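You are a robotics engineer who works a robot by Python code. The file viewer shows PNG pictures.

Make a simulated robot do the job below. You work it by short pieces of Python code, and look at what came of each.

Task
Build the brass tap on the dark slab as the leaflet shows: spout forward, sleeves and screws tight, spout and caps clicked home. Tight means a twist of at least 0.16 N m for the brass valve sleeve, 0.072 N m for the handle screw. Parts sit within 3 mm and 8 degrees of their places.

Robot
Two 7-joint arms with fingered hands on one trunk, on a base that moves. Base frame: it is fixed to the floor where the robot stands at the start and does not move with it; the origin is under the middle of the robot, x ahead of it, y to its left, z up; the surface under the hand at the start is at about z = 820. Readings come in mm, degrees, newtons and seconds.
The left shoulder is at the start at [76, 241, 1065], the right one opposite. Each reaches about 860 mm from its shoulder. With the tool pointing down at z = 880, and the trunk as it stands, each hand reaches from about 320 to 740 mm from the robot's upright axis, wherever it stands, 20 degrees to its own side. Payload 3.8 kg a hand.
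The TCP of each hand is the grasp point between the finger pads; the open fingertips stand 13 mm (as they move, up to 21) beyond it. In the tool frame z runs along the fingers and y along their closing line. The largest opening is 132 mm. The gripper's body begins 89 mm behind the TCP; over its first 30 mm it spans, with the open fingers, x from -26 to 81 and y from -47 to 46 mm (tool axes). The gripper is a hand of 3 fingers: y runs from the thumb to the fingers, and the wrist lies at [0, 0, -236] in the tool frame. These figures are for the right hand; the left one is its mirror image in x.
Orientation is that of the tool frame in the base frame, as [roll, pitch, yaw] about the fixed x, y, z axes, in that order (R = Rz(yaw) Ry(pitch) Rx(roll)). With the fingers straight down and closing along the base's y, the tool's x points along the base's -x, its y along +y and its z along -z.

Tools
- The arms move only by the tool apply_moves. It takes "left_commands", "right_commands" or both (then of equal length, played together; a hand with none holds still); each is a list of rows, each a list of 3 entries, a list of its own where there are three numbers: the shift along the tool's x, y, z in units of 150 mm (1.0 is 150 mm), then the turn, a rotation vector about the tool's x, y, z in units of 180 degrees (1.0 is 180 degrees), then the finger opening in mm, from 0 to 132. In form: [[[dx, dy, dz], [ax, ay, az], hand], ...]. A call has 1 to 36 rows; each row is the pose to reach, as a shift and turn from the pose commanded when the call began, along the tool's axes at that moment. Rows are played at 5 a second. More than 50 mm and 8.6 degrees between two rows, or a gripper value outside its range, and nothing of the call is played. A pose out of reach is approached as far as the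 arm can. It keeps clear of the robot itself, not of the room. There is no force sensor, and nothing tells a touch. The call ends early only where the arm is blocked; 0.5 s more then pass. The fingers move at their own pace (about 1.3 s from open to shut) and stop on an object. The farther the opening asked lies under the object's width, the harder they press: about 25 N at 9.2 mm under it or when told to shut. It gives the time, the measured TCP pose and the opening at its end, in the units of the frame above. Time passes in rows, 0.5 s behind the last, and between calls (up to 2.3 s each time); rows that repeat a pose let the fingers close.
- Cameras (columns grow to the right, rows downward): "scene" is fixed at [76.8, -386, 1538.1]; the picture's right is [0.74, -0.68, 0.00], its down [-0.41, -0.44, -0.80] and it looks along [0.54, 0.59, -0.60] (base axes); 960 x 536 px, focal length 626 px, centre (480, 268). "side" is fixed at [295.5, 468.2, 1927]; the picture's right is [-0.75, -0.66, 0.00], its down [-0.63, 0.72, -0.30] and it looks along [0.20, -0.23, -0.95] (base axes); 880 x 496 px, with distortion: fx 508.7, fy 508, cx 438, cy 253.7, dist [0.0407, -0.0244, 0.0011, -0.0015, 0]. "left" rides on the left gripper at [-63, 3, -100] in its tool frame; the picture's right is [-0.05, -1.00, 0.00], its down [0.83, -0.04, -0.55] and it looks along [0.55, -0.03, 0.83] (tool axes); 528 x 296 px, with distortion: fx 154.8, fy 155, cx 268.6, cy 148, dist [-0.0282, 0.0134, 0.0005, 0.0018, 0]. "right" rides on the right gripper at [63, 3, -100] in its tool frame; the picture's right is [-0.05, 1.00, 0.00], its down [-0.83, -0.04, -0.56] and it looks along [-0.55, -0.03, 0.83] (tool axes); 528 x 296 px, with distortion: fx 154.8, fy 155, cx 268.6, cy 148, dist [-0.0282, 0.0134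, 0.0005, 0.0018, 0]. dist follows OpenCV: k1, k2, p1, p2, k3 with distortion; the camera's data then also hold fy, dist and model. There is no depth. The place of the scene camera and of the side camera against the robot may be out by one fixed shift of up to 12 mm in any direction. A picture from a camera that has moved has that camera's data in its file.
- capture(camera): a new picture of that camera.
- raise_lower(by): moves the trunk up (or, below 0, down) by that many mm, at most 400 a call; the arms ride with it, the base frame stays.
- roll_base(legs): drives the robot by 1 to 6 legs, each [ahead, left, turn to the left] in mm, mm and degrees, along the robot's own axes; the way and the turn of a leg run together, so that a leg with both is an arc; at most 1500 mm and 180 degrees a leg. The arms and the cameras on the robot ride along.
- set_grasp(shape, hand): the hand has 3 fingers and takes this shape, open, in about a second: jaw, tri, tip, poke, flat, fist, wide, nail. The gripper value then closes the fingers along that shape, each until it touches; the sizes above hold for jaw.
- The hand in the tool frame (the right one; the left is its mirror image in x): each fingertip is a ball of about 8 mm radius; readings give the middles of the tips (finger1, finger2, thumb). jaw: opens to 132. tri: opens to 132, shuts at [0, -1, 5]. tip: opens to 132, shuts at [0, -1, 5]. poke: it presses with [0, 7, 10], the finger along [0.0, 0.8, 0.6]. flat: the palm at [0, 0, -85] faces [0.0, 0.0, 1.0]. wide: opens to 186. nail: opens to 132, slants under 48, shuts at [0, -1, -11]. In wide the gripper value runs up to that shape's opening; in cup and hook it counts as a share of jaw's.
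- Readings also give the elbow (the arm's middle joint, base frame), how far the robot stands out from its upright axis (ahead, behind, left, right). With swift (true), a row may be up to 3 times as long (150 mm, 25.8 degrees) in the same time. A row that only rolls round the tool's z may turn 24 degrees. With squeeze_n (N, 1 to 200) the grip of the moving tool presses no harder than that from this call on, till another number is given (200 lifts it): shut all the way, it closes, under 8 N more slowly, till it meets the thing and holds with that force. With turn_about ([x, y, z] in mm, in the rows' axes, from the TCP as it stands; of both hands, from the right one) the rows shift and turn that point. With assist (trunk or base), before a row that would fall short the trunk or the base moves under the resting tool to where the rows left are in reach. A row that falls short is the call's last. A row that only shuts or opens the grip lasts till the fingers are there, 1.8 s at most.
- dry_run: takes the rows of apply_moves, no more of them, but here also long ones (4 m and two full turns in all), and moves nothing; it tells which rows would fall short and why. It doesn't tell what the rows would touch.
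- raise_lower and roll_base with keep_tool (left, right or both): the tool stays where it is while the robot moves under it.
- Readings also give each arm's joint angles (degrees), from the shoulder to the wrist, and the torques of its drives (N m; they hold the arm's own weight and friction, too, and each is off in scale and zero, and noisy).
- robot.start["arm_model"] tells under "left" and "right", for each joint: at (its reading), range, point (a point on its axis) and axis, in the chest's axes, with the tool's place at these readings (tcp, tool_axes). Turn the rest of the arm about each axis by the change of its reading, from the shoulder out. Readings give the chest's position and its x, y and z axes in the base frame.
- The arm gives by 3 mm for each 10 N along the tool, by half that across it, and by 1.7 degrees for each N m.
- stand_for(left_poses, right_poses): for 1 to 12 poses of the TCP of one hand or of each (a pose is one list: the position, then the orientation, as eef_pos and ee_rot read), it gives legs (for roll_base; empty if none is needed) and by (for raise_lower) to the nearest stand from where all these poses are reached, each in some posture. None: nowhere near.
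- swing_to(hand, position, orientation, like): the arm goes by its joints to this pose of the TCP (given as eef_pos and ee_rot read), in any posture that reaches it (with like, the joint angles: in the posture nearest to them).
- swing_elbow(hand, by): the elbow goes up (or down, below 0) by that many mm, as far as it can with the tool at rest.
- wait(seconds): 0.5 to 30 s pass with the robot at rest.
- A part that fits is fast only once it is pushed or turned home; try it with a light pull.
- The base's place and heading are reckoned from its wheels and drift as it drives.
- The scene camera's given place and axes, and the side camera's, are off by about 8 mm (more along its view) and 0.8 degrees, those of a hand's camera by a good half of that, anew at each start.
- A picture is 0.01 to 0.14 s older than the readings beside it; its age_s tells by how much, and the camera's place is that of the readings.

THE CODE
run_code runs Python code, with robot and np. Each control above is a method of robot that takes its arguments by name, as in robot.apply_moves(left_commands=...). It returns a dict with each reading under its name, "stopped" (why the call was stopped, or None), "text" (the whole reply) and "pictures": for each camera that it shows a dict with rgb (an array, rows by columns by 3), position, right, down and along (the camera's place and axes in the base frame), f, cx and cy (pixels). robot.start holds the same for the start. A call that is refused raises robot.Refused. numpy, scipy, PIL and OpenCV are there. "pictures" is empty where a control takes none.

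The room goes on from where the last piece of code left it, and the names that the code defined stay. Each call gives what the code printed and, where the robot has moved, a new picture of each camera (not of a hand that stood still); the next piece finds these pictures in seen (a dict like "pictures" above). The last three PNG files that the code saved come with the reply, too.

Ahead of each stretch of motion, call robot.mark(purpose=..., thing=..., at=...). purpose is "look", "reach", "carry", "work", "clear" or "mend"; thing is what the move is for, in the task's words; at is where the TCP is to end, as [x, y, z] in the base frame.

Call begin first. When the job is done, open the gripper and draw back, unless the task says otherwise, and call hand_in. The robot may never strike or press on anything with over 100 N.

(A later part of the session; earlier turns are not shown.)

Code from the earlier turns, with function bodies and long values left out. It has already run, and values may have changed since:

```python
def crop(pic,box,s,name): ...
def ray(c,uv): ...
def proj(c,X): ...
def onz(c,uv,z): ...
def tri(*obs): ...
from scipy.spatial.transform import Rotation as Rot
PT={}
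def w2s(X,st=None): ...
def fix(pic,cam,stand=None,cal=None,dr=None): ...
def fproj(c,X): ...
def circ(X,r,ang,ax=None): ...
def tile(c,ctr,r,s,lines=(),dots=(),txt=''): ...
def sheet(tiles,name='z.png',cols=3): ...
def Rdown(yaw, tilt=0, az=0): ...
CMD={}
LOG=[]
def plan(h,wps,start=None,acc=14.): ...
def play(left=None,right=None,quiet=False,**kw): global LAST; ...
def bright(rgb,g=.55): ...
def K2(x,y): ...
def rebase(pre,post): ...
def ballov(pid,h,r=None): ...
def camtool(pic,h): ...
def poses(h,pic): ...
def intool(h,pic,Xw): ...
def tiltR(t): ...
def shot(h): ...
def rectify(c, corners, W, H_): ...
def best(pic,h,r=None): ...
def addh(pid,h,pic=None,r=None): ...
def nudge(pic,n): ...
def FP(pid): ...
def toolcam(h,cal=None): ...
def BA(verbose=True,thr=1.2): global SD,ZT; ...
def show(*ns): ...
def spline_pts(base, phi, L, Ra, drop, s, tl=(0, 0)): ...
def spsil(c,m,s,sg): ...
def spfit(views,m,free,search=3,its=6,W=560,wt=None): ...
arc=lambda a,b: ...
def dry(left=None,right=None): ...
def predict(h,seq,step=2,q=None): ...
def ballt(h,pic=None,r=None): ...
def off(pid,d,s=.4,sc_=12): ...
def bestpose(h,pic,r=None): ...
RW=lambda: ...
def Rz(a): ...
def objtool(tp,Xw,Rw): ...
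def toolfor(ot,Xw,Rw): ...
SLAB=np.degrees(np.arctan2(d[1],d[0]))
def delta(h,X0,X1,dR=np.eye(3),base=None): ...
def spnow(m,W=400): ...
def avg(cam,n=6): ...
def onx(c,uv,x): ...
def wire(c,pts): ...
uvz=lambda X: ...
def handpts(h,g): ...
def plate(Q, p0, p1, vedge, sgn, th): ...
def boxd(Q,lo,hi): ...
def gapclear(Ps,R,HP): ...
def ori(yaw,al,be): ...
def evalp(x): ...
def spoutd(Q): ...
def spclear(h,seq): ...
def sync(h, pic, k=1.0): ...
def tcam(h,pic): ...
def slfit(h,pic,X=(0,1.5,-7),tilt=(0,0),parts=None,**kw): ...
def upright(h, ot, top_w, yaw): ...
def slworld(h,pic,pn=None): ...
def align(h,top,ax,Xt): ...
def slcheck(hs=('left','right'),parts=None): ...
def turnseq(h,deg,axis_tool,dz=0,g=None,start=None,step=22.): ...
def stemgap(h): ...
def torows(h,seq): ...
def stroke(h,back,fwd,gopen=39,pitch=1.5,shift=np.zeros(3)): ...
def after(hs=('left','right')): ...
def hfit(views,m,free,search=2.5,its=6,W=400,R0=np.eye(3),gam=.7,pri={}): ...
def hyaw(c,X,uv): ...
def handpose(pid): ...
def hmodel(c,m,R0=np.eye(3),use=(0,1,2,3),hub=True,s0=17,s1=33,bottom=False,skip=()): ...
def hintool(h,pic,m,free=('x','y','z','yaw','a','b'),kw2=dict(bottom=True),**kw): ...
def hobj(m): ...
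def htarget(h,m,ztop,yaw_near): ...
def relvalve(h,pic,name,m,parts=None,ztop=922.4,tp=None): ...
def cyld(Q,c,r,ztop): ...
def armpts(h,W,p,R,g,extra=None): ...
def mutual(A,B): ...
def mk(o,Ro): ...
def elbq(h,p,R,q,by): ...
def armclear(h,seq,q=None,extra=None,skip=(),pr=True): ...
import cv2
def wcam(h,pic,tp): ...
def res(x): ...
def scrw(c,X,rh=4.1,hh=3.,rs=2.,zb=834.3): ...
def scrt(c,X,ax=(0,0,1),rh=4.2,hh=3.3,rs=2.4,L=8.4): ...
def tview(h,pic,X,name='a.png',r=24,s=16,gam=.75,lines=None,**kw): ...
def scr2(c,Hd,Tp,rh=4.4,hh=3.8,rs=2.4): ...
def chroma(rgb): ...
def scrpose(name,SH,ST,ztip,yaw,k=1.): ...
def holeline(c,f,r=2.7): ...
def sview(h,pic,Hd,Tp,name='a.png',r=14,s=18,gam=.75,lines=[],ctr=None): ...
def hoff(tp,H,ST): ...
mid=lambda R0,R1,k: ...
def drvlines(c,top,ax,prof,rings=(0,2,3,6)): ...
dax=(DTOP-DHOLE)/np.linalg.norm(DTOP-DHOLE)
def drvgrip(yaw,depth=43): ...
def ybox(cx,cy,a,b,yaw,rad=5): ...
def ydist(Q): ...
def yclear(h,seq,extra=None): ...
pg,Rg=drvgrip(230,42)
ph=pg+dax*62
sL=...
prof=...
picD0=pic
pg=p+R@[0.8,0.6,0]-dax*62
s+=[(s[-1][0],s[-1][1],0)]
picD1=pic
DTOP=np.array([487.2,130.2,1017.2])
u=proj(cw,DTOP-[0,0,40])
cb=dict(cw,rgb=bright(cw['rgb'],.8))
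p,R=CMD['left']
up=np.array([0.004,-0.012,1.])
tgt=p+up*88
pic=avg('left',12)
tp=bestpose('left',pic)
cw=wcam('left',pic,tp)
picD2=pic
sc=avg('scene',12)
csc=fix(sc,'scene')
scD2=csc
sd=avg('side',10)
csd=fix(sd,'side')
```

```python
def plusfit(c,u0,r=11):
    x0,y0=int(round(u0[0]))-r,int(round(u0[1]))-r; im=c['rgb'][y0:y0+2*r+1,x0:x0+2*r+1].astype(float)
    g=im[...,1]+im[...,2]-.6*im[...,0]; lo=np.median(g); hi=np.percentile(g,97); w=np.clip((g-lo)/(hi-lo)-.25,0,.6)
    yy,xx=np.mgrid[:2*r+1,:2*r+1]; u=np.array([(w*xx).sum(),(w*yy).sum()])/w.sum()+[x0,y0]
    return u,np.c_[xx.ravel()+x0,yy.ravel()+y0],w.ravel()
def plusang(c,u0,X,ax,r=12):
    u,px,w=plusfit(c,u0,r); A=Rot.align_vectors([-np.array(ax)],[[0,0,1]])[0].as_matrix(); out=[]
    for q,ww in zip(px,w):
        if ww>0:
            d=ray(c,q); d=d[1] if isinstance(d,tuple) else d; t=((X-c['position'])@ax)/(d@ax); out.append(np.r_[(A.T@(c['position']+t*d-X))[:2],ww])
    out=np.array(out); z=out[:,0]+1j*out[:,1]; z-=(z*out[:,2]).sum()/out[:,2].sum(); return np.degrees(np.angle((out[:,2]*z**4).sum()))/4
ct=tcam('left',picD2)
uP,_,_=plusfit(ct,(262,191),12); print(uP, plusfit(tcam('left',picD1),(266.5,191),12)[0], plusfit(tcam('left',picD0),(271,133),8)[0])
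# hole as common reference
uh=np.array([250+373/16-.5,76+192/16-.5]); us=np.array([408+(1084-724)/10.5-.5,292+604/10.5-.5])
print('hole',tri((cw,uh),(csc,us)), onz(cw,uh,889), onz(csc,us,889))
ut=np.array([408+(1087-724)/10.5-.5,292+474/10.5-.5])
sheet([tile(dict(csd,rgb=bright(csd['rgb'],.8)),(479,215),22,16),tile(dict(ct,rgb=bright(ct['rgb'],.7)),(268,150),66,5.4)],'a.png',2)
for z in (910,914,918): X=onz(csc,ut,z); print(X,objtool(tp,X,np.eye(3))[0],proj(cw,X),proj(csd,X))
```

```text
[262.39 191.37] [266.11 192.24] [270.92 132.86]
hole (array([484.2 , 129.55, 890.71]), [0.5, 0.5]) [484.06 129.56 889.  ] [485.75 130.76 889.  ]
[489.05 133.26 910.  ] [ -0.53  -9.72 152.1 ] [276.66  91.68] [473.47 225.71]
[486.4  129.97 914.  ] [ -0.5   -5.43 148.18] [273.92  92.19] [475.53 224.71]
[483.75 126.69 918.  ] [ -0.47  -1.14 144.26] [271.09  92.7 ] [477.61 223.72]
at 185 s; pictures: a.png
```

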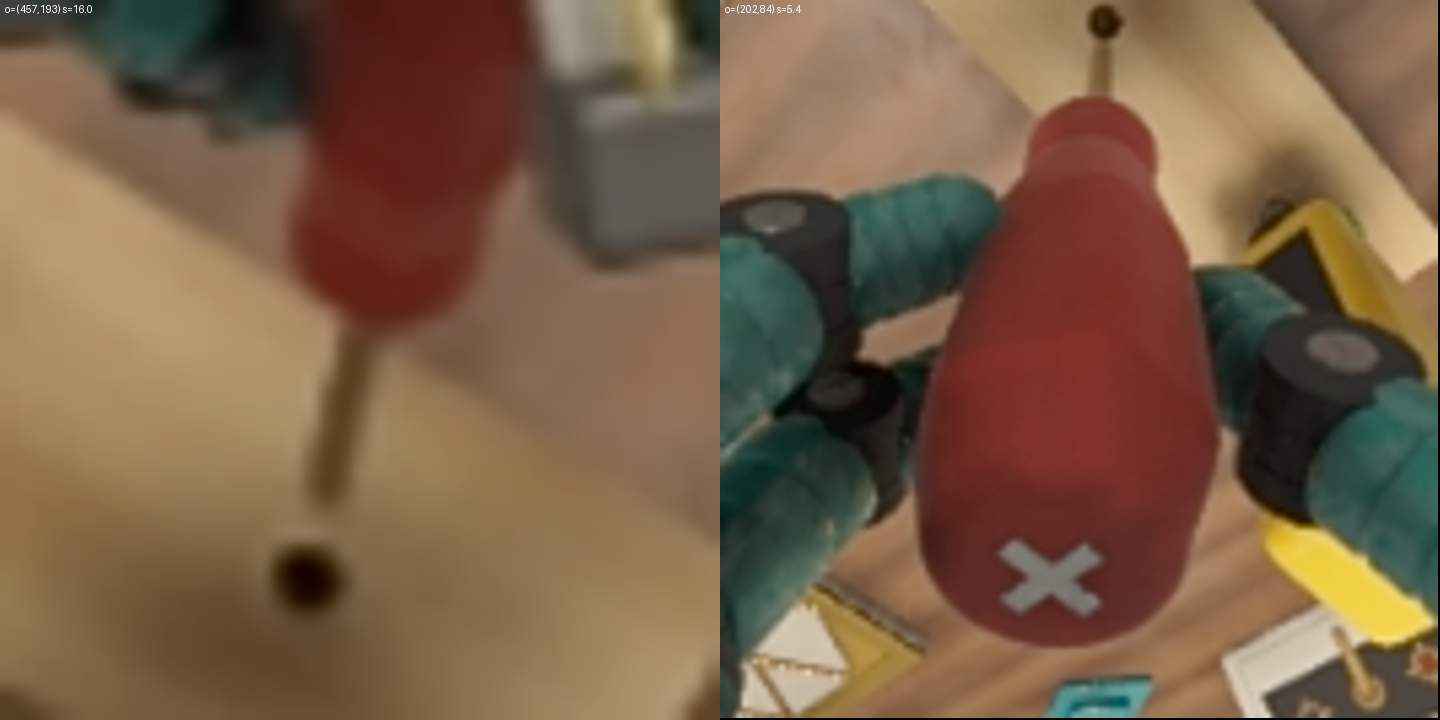

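```python
DT=np.array([-0.5,-2.85,145.8])
def toptool(pic,u0=(262.4,191.4),z=-43.5):
    ct=tcam('left',pic); u,_,_=plusfit(ct,u0,12); u,_,_=plusfit(ct,u,12); X=onz(ct,u,z); a=(DT-X)/np.linalg.norm(DT-X)
    return u,X,plusang(ct,u,X,-a)
print(toptool(picD1,(266,192)),toptool(picD2))
_,DTp,DANG=toptool(picD2)
dex=np.array([[*(DTp+(DT-DTp)*k),15 if k<.55 else 3.5] for k in np.linspace(0.05,1,12)])
SCR=954.3
def drvpose(name,ztip,yaw): R=Rdown(yaw); return w2s(np.r_[PT[name][:2],ztip])-R@DT,R
pt,Rt=drvpose('cold_top',SCR+7,284)
p,R=CMD['left']
sL=plan('left',[dict(p=[497,225,1100],R=mid(R,Rt,.35),b=55),dict(p=[620,262,pt[2]+18],R=mid(R,Rt,.85),b=45),dict(p=pt+[0,0,14],R=Rt,b=12),dict(p=pt,v=10)])
AL,q=armclear('left',sL,extra=dex,skip=('red',)); print(yclear('left',sL,dex))
if dry(left=sL):
    robot.mark(purpose='carry',thing='screwdriver to the cold handle screw',at=pt.tolist())
    r=play(left=sL)
    pic=avg('left',12); tp=bestpose('left',pic); c=tcam('left',pic); print(toptool(pic))
    o,Ro=objtool(tp,np.r_[PT['cold_top'][:2],947.4],Rz(SLAB)); m0=mk(o,Ro); print(o)
    sc=avg('scene',12); csc=fix(sc,'scene'); sd=avg('side',10); csd=fix(sd,'side')
    dprof=[(0,0),(5,3),(86,3)]
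    def dview(pic,tp,o,Ro,name,nm='a.png',gap=3.,fx=None):
        c=tcam('left',dict(rgb=bright(pic['rgb'],.75))); ax=Ro[:,2]; u=proj(c,DT)
        L=drvlines(c,DT,DT-DTp,dprof,rings=(1,))+scrt(c,o+ax*(gap+1.9),-ax,4.4,3.8,2.4,gap)[:2]+[fproj(c,circ(o,11.76,np.arange(0,361,10),Ro))]
        T=[tile(c,u,15,15),tile(c,u,15,15,L)]
        for cc in (fx or []):
            uu=proj(cc,np.r_[PT[name][:2],958]); T.append(tile(dict(cc,rgb=bright(cc['rgb'],.8)),uu,12,18.6))
        sheet(T,nm,4)
    dview(pic,tp,o,Ro,'cold_top',fx=[csc,csd])
```

```text
(array([265.77, 195.64]), array([  0.75,   2.52, -43.5 ]), np.float64(23.318412441596916)) (array([262.39, 191.37]), array([ -2.17,   4.24, -43.5 ]), np.float64(35.599781793476346))
left 12 rows {'yellow': (36, 0), 'peg': (361, 5), 'hot': (203, 11), 'cold': (11, 11), 'spout': (77, 7), 'wall': (215, 4)} ikerr 0.0 
   end elbow [ 506.  466. 1254.] q [145.  59. -84.  82. -61. 105. 155.] 
   qmin [145.  54. -84.  80. -61.  91. 148.] qmax [150.  71. -71. 122. -45. 106. 158.]
[ 43.  44.  49.  57.  64.  71.  81. 100. 119. 133. 136. 136.]
every row is in reach
left t=187.4 p=[ 706.8  262.  1107.2] err=[0.67 0.08 0.1 ] rerr=[0.07, 0.12, -0.1] w=18.1 elb=[508.6, 464.3, 1253.7]
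   q=[144.7, 59.0, -84.1, 81.3, -61.3, 104.8, 154.6] tips=[[-11.1, 19.7, 5.4], [13.2, 14.5, 4.7], [-0.5, -17.0, 4.4]]
   tq=[12.92, 2.58, 5.68, -1.94, -0.06, -0.03, 0.04]
(array([262.08, 193.67]), array([ -0.55,   4.33, -43.5 ]), np.float64(-42.168033294495636))
[ -1.18  -1.96 160.02]
at 187 s; pictures: scene, left, side, a.png
```

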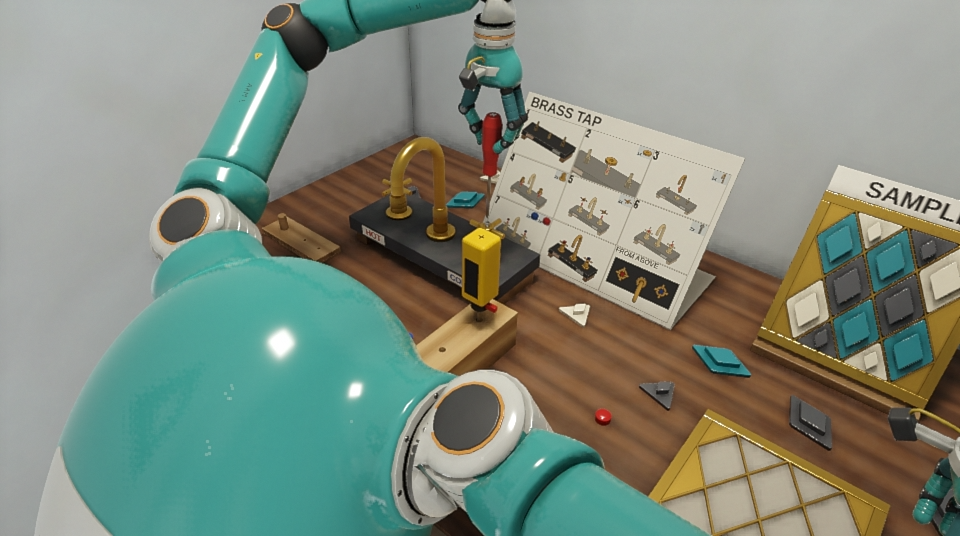

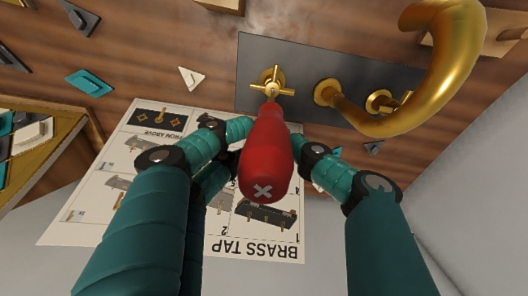

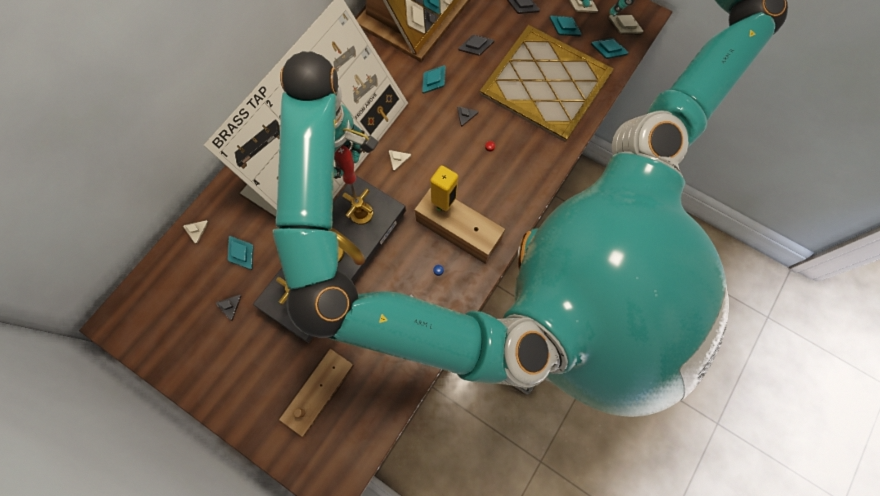

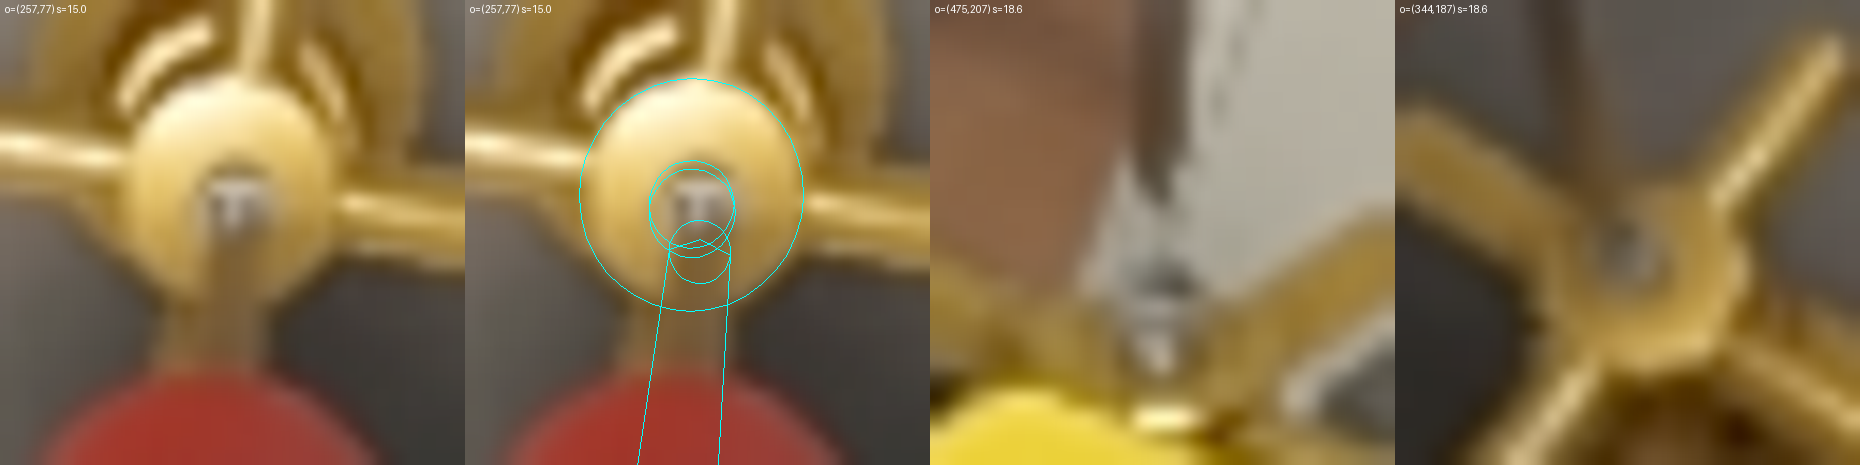

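```python
picC0=pic; tpC0=tp; rC0=r
p,R=CMD['left']; sd_=R@np.array([-1.0,0.5,0]); tgt=p+np.r_[sd_[:2],-11.5]
robot.mark(purpose='work',thing='set the screwdriver into the cold handle screw',at=tgt.tolist())
r=play(left=[(p+np.r_[sd_[:2],-z],R,0) for z in (3,6.5,9.5,11.5)])
def tq(h='left',n=12):
    return np.mean([robot.capture(camera=h)[h+'_joint torques'] for _ in range(n)],0)
def look(name,nm='a.png',gap=3.,n=8):
    global pic,tp,csc,csd
    pic=avg('left',n); tp=bestpose('left',pic)
    o,Ro=objtool(tp,np.r_[PT[name][:2],947.4],Rz(SLAB)); print('handle in tool',o,'tip z',(tp[0]+tp[1]@DT)[2].round(2))
    csc=fix(avg('scene',n),'scene'); csd=fix(avg('side',n),'side')
    dview(pic,tp,o,Ro,name,nm,gap,fx=[csc,csd])
look('cold_top')
cp=robot.capture(camera='left'); print(cp.keys())
```

```text
left t=188.4 p=[ 706.7  260.2 1097.7] err=[ 1.42 -1.    2.1 ] rerr=[0.0, 0.0, -0.1] w=18.2 elb=[512.4, 469.7, 1248.4]
   q=[143.7, 59.4, -84.2, 82.8, -61.7, 103.5, 155.2] tips=[[-11.1, 19.7, 5.4], [13.2, 14.5, 4.7], [-0.1, -16.2, 4.0]]
   tq=[10.05, 1.78, 3.89, -1.06, -0.11, -0.03, 0.04]
handle in tool [ -1.81  -4.19 149.88] tip z 951.48
dict_keys(['stopped', 'text', 'taken', 'pictures'])
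at 188 s; pictures: scene, left, side, a.png
```

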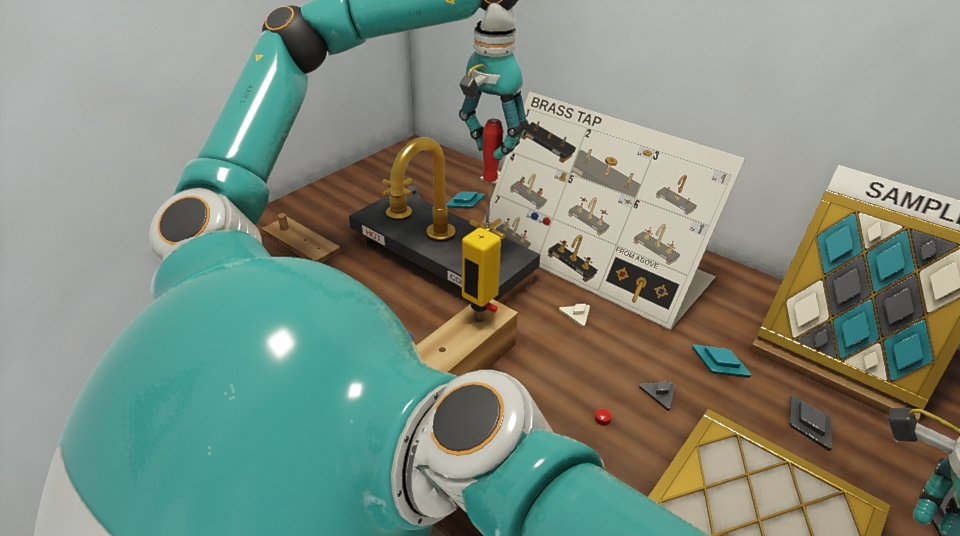

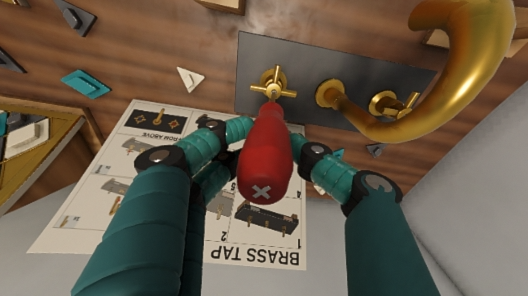

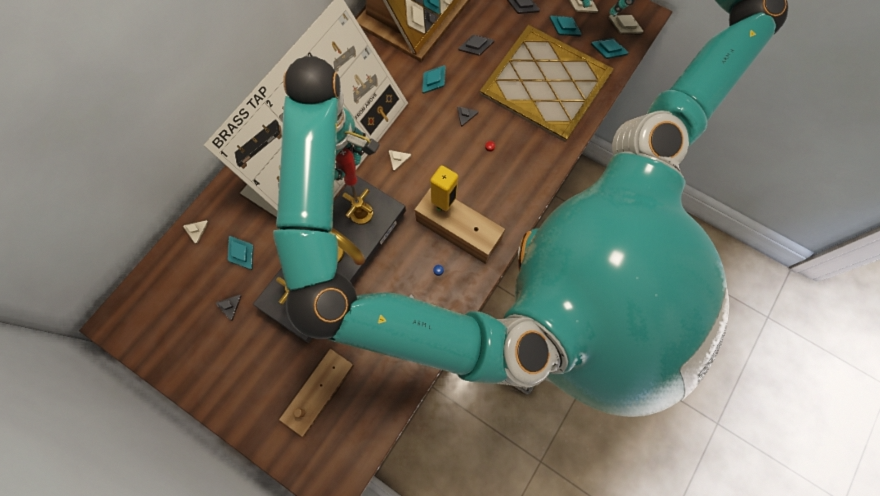

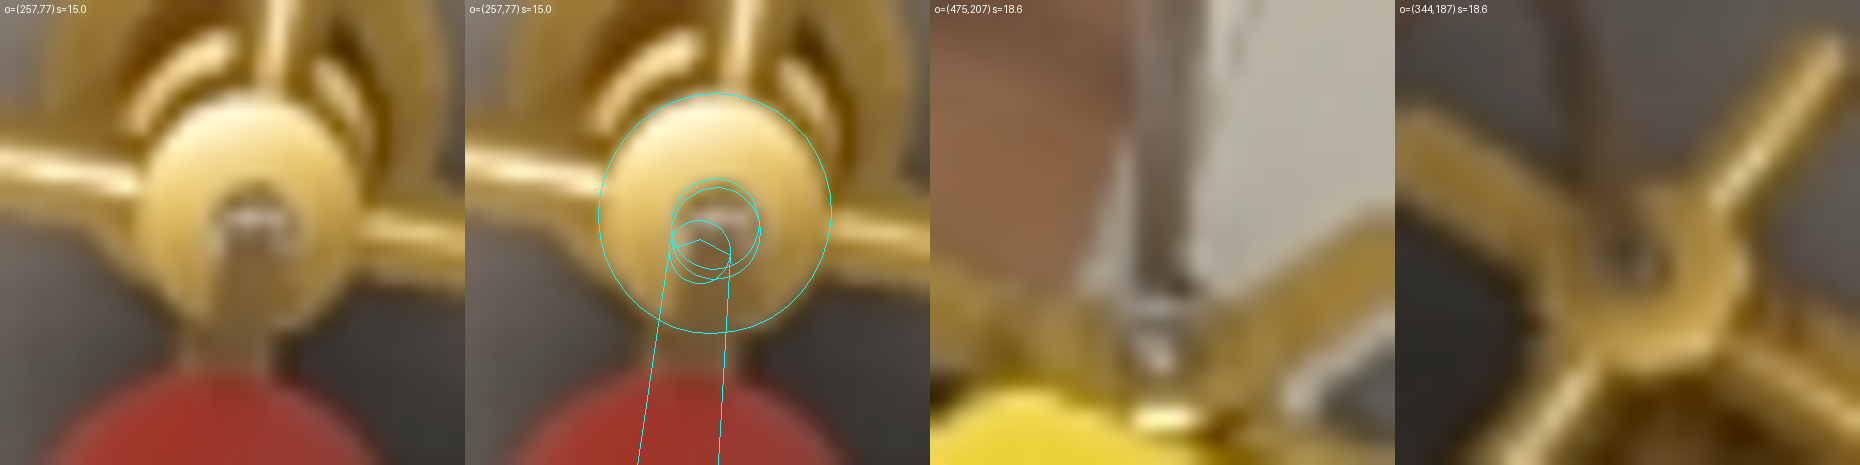

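```python
scC1=csc
DT=np.array([-0.9,-3.6,145.8]); DTp=np.array([-2.0,4.6,-43.5])
p,R=CMD['left']; sd_=R@np.array([-0.5,-0.8,0]); p0=p+np.r_[sd_[:2],-0.6]
s=turnseq('left',315,DT,-0.8*315/360,0,start=(p0,R),step=23.)
robot.mark(purpose='work',thing='drive the cold handle screw',at=s[-1][0].tolist())
r=play(left=s)
look('cold_top',gap=2.3)
TURN={'cold':315}
```

```text
left t=191.8 p=[ 707.6  262.4 1097.1] err=[ 1.2  -1.64  2.8 ] rerr=[0.12, -0.19, -0.0] w=18.4 elb=[518.8, 470.4, 1231.8]
   q=[138.5, 58.9, -75.8, 82.9, -65.7, 107.5, -157.7] tips=[[-11.1, 19.7, 5.4], [13.2, 14.5, 4.7], [0.1, -16.2, 4.3]]
   tq=[10.27, 1.48, 3.94, -1.18, -0.08, 0.22, -0.01]
handle in tool [ -0.42  -3.43 149.56] tip z 951.16
at 192 s; pictures: scene, left, side, a.png
```

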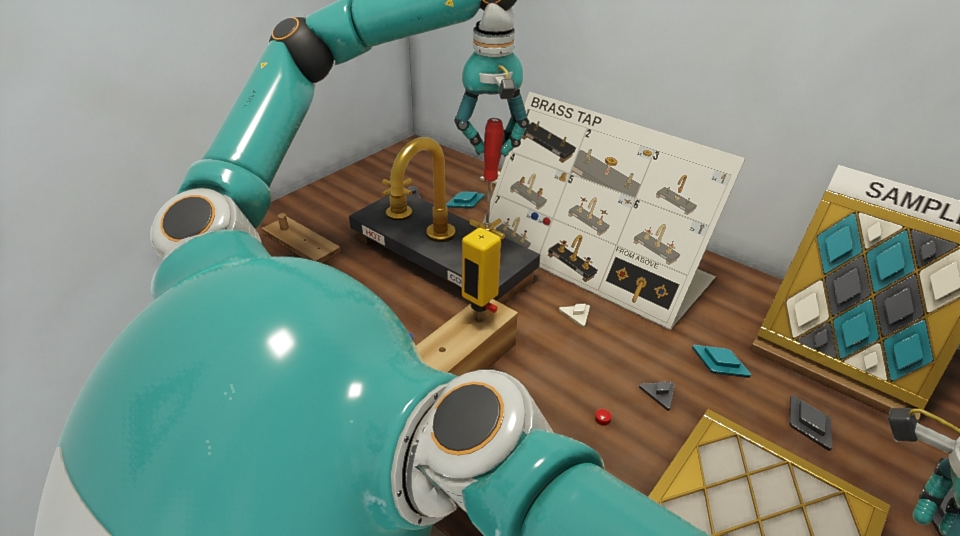

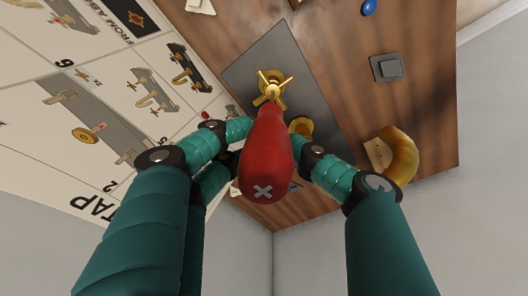

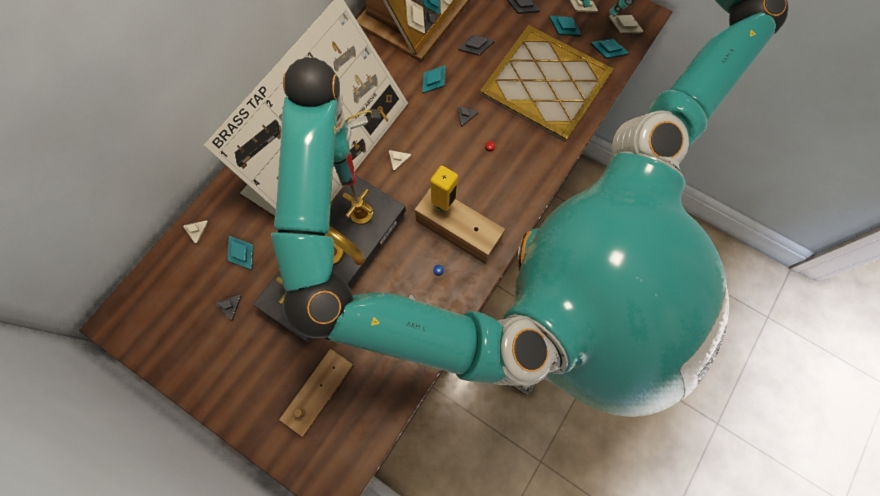

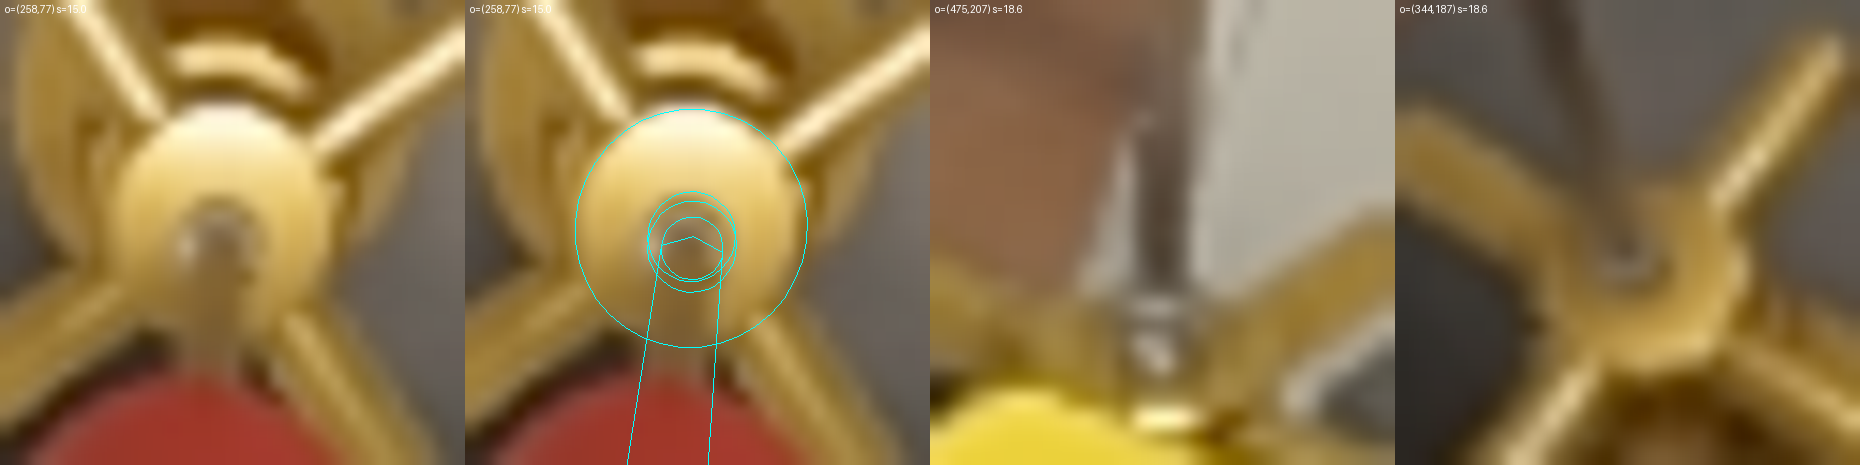

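```python
scE=[csc]; picE=[pic]
DT=np.array([-0.8,-3.2,145.8])
def rewind(back=270,lift=8.5,shift=np.zeros(3)):
    p,R=CMD['left']; s=[(p+[0,0,lift*.55],R,0)]
    rw=turnseq('left',-back,DT,0,0,start=(p+[0,0,lift],R),step=23.5); s+=[(p+[0,0,lift],R,0)]+[(q+shift*(i+1)/len(rw),Rr,g) for i,(q,Rr,g) in enumerate(rw)]
    q,Rr,_=s[-1]; return s+[(q-[0,0,lift*k],Rr,0) for k in (.4,.75,1)]
s=rewind()
robot.mark(purpose='work',thing='drive the cold handle screw (wind back and set the tip in again)',at=s[-1][0].tolist())
r=play(left=s)
look('cold_top',gap=2.3)
```

```text
left t=195.9 p=[ 704.8  260.1 1097.1] err=[ 2.51 -1.75  2.8 ] rerr=[0.03, -0.14, 0.0] w=18.4 elb=[481.2, 456.6, 1293.3]
   q=[156.7, 59.1, -104.4, 83.6, -51.9, 94.5, 105.0] tips=[[-11.1, 19.7, 5.4], [13.2, 14.5, 4.7], [0.1, -16.2, 4.3]]
   tq=[9.98, 0.85, 3.89, -1.8, -0.08, -0.06, 0.05]
handle in tool [ -1.82  -2.82 149.28] tip z 950.88
at 196 s; pictures: scene, left, side, a.png
```

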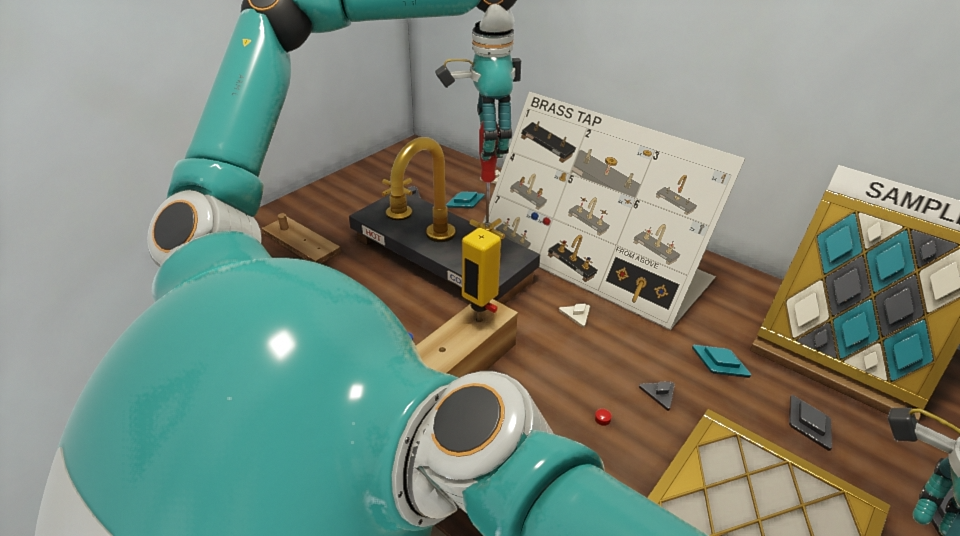

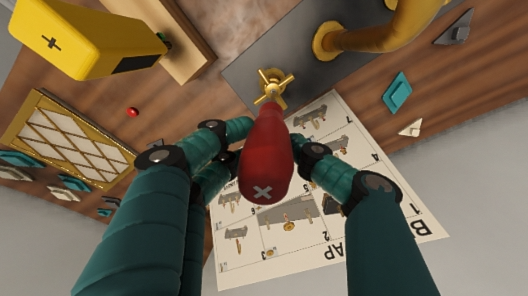

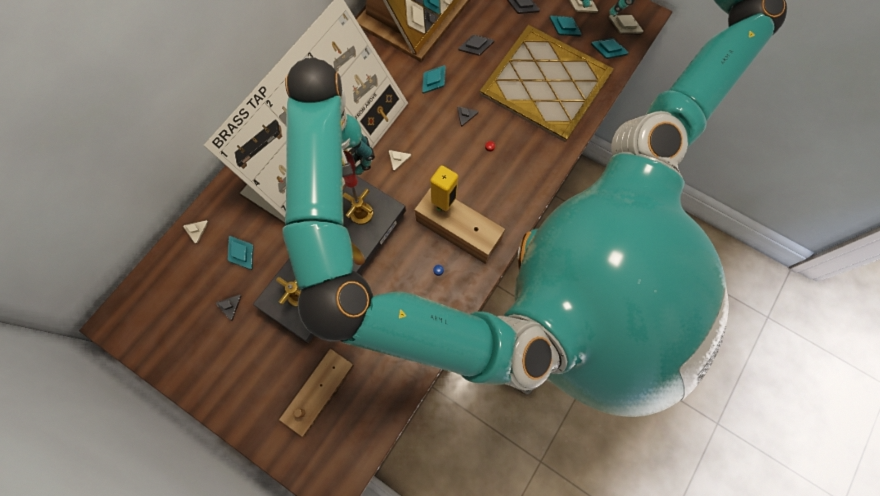

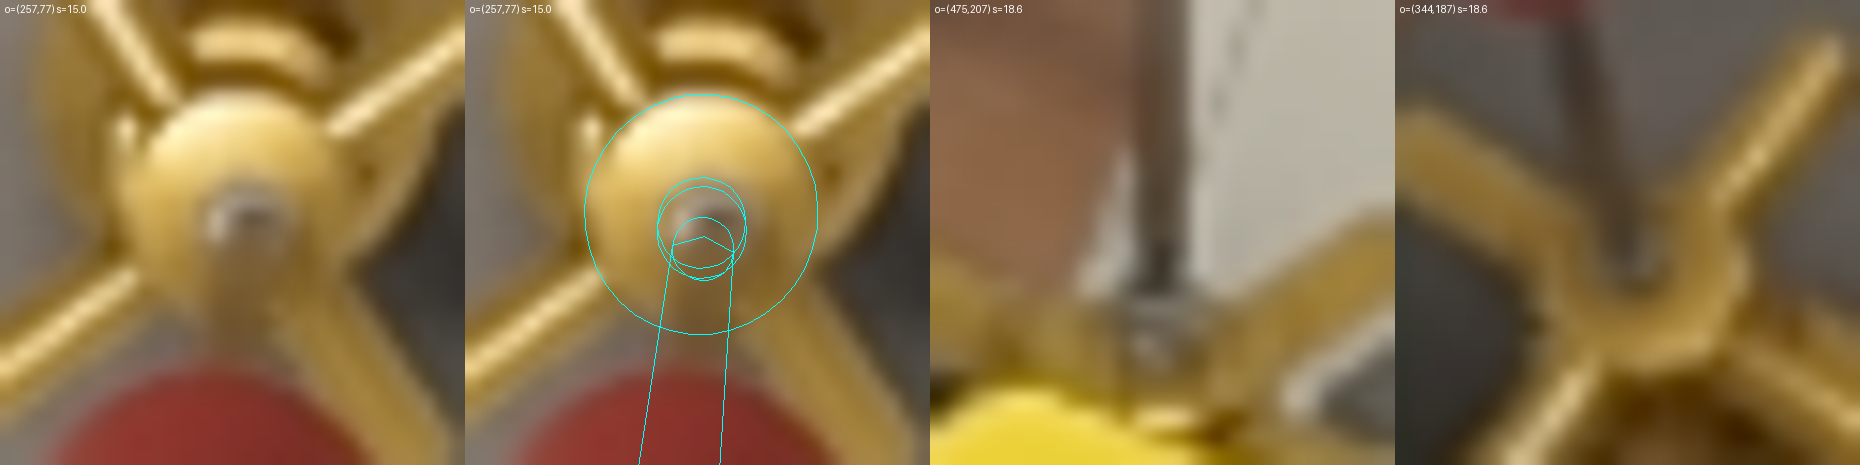

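```python
def fwd(deg,pitch=0.8,start=None): return turnseq('left',deg,DT,-pitch*deg/360,0,start=start,step=23.5)
s=fwd(270)
robot.mark(purpose='work',thing='drive the cold handle screw',at=s[-1][0].tolist())
r=play(left=s); TURN['cold']+=270
look('cold_top',gap=1.7,n=12); scE.append(csc); picE.append(pic)
def shift2(a,b,box):
    A=a['rgb'][box[1]:box[3],box[0]:box[2]].astype(np.float32); B=b['rgb'][box[1]:box[3],box[0]:box[2]].astype(np.float32)
    f=lambda I:cv2.GaussianBlur((I[...,0]-I[...,1])/(I.sum(2)+30),(0,0),.8)
    W=np.eye(2,3,dtype=np.float32); cc,W=cv2.findTransformECC(f(A),f(B),W,cv2.MOTION_TRANSLATION,(3,100,1e-6),None,1); return W[:,2],cc
print(shift2(scE[0],scE[1],(478,150,504,188)))
```

```text
left t=199.0 p=[ 708.2  263.7 1096.1] err=[ 1.8  -0.34  2.4 ] rerr=[-0.1, -0.17, -0.2] w=18.5 elb=[516.4, 472.2, 1235.8]
   q=[139.9, 59.4, -77.8, 83.0, -64.7, 106.5, -158.3] tips=[[-12.8, 19.5, 5.0], [13.2, 14.5, 4.7], [0.1, -16.2, 4.3]]
   tq=[10.27, 1.0, 3.59, -1.17, -0.01, 0.1, -0.07]
handle in tool [ -1.15  -3.39 148.54] tip z 950.14
(array([-0.57,  0.2 ], dtype=float32), 0.9987627020169624)
at 199 s; pictures: scene, left, side, a.png
```

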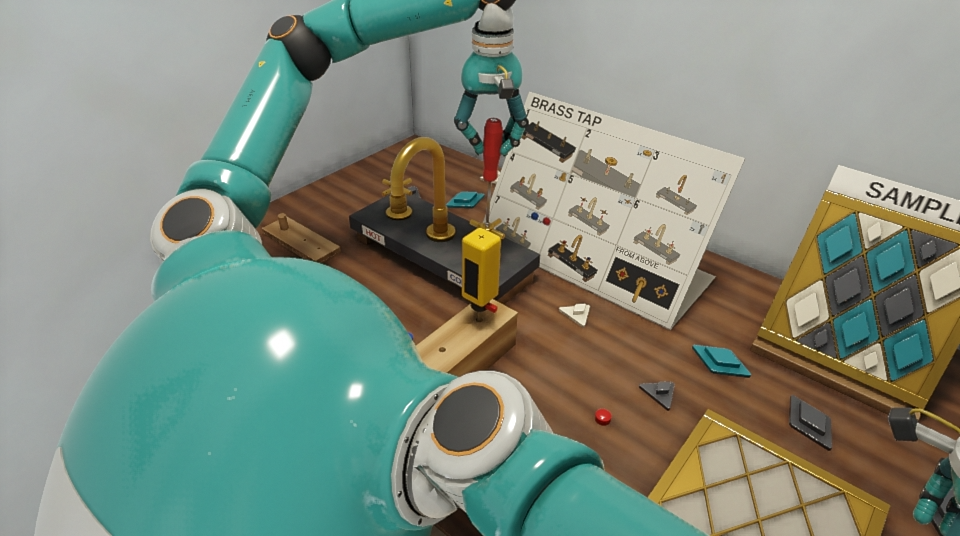

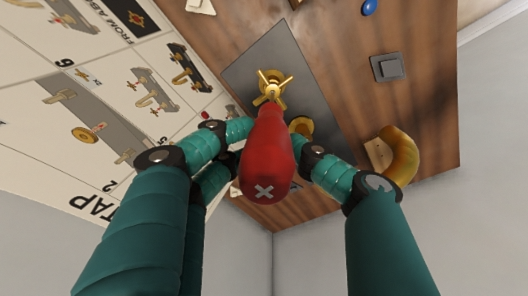

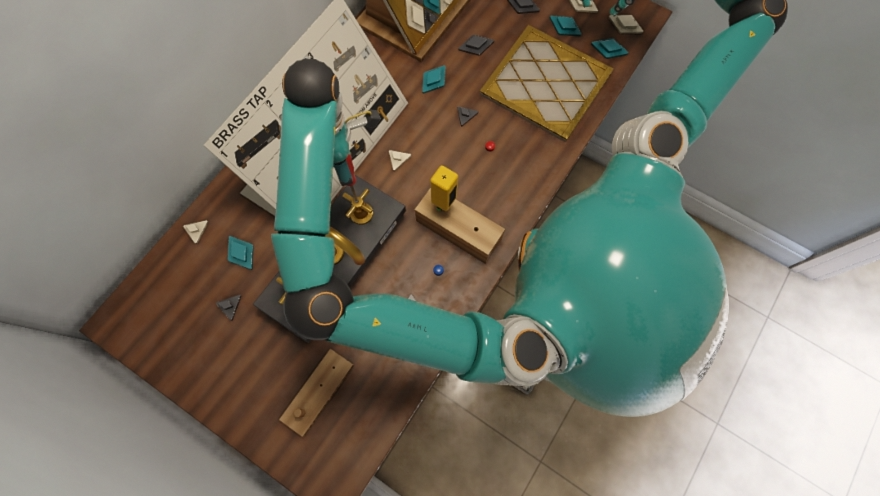

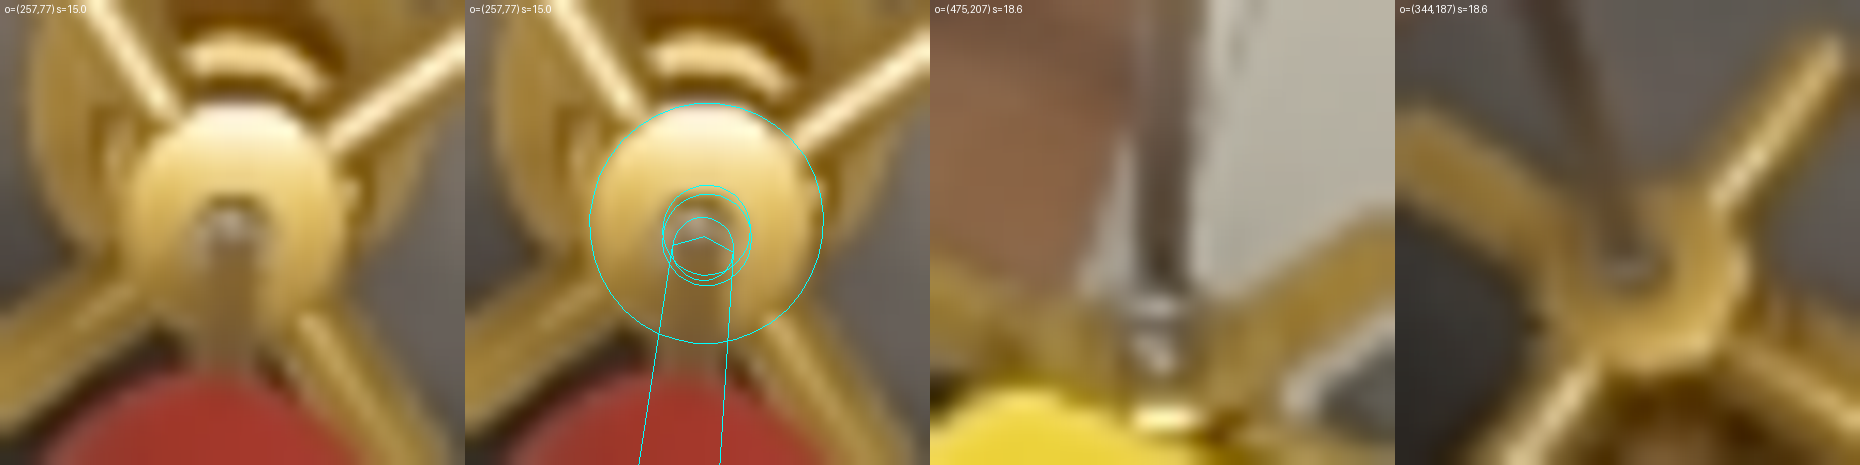

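```python
T=[]
for cc in (scD2,scC1,scE[0],scE[1]):
    T.append(tile(dict(cc,rgb=bright(cc['rgb'],.8)),(487,224),7,26))
def prof_(cc): return cc['rgb'][219:231,486:489].astype(float).mean((1,2)).round(), cc['rgb'][219:231,486:489,2].astype(float).mean(1).round()
for cc in (scD2,scC1,scE[0],scE[1]): print(*prof_(cc))
for pc in (picC0,picE[0],picE[1]):
    T.append(tile(dict(pc,rgb=bright(pc['rgb'],.7)),(264,186),24,8))
sheet(T,'a.png',4)
print(shift2(scE[0],scE[1],(480,112,506,135)))
print([ (r_['t'],r_['left_eef_pos'],r_['left_joint torques'][6]) for r_ in LOG[-6:]])
```

```text
[169. 166. 122.  89. 133. 103. 131. 126.  85. 118. 224. 129.] [156. 155. 112.  79. 121.  88. 113. 100.  50.  74. 173.  57.]
[ 70.  73.  65.  64. 112.  83. 100. 105.  79. 110. 212. 124.] [ 54.  58.  51.  51.  99.  68.  81.  78.  41.  60. 152.  46.]
[ 62.  61.  65.  74. 117.  85. 107. 109.  80. 110. 210. 124.] [ 49.  49.  53.  61. 102.  68.  88.  82.  41.  59. 148.  44.]
[ 63.  61.  61.  72. 121.  78. 100. 103.  75. 110. 210. 123.] [ 49.  48.  49.  59. 106.  62.  79.  75.  36.  59. 148.  44.]
(array([-0.91, -0.06], dtype=float32), 0.9989315898870001)
[(184.6, [490.7, 127.0, 1063.3], 0.04), (187.4, [706.8, 262.0, 1107.2], 0.04), (188.4, [706.7, 260.2, 1097.7], 0.04), (191.8, [707.6, 262.4, 1097.1], -0.01), (195.9, [704.8, 260.1, 1097.1], 0.05), (199.0, [708.2, 263.7, 1096.1], -0.07)]
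at 199 s; pictures: a.png
```

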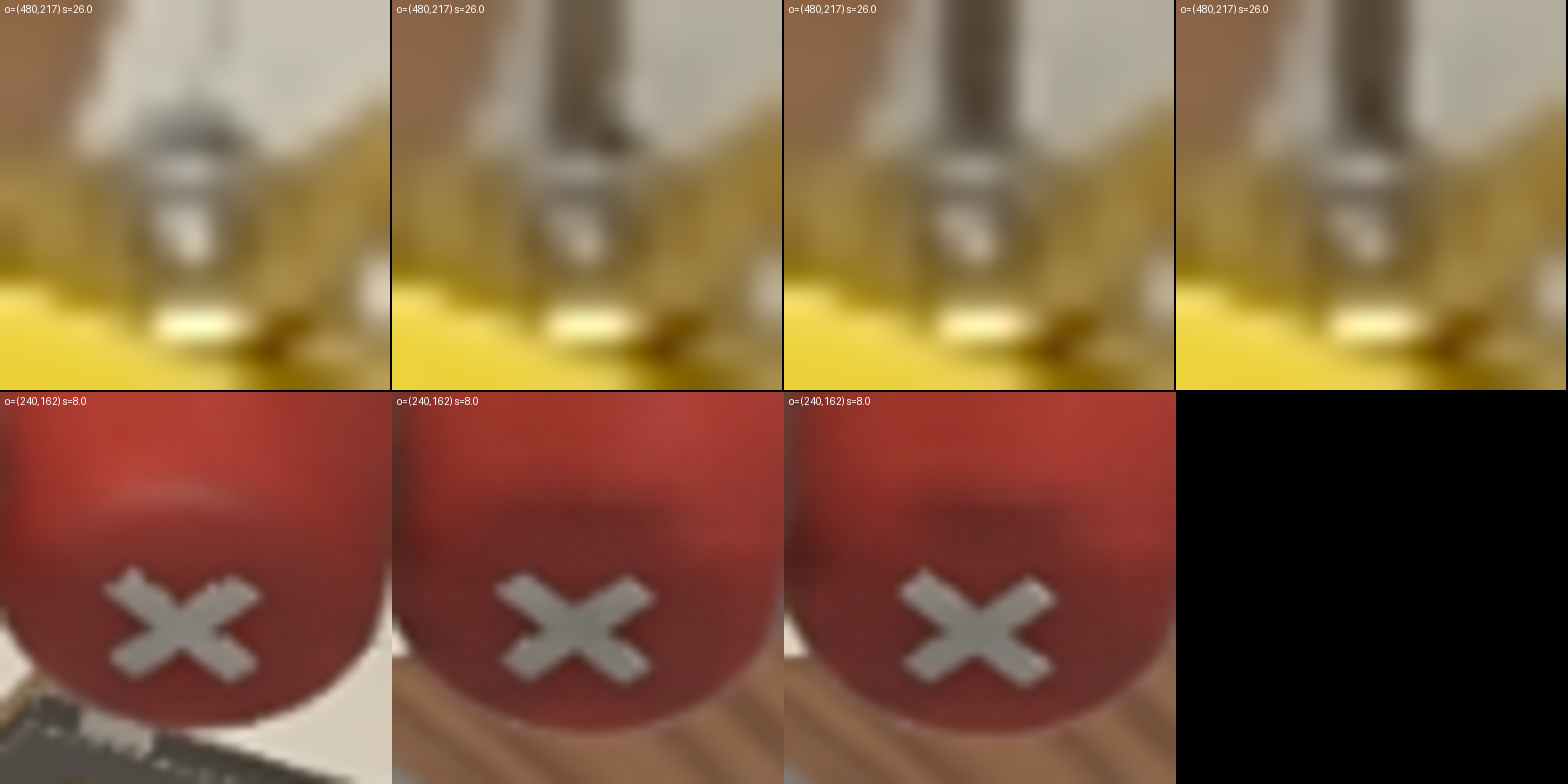

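```python
tpE1=tp
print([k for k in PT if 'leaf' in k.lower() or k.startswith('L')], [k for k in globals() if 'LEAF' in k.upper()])
print({k:np.round(v).tolist() for k,v in PT.items()})
crop(dict(rgb=bright(picE[1]['rgb'],.8)),(0,0,528,296),2.5,'a.png')
```

```text
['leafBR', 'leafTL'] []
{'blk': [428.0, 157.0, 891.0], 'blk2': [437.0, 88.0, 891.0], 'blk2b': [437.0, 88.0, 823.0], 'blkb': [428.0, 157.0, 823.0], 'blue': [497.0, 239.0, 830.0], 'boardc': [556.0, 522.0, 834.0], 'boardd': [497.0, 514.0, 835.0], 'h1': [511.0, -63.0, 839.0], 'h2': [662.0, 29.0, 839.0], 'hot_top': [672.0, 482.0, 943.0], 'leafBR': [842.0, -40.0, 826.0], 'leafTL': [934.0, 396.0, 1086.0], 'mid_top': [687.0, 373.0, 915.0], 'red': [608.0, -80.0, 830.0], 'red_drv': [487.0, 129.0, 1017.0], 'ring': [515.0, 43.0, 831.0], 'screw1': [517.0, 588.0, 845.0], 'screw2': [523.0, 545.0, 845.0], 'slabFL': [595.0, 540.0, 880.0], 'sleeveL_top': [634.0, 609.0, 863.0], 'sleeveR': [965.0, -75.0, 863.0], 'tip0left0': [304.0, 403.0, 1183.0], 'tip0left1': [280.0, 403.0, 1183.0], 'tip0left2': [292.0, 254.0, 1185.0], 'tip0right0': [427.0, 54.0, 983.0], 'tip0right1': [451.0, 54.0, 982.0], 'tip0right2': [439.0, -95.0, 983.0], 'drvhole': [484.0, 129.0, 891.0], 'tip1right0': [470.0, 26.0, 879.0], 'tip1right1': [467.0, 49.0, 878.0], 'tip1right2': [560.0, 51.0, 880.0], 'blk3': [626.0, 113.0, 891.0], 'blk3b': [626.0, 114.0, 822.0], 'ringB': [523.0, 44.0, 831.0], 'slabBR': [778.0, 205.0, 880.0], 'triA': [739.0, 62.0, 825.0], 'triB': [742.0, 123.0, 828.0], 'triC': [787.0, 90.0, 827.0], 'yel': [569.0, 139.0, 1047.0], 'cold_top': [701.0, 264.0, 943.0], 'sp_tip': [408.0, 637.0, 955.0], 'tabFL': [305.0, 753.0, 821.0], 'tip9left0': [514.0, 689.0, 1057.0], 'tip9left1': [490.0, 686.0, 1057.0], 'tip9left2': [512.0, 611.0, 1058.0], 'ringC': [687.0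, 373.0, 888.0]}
at 199 s; pictures: a.png
```

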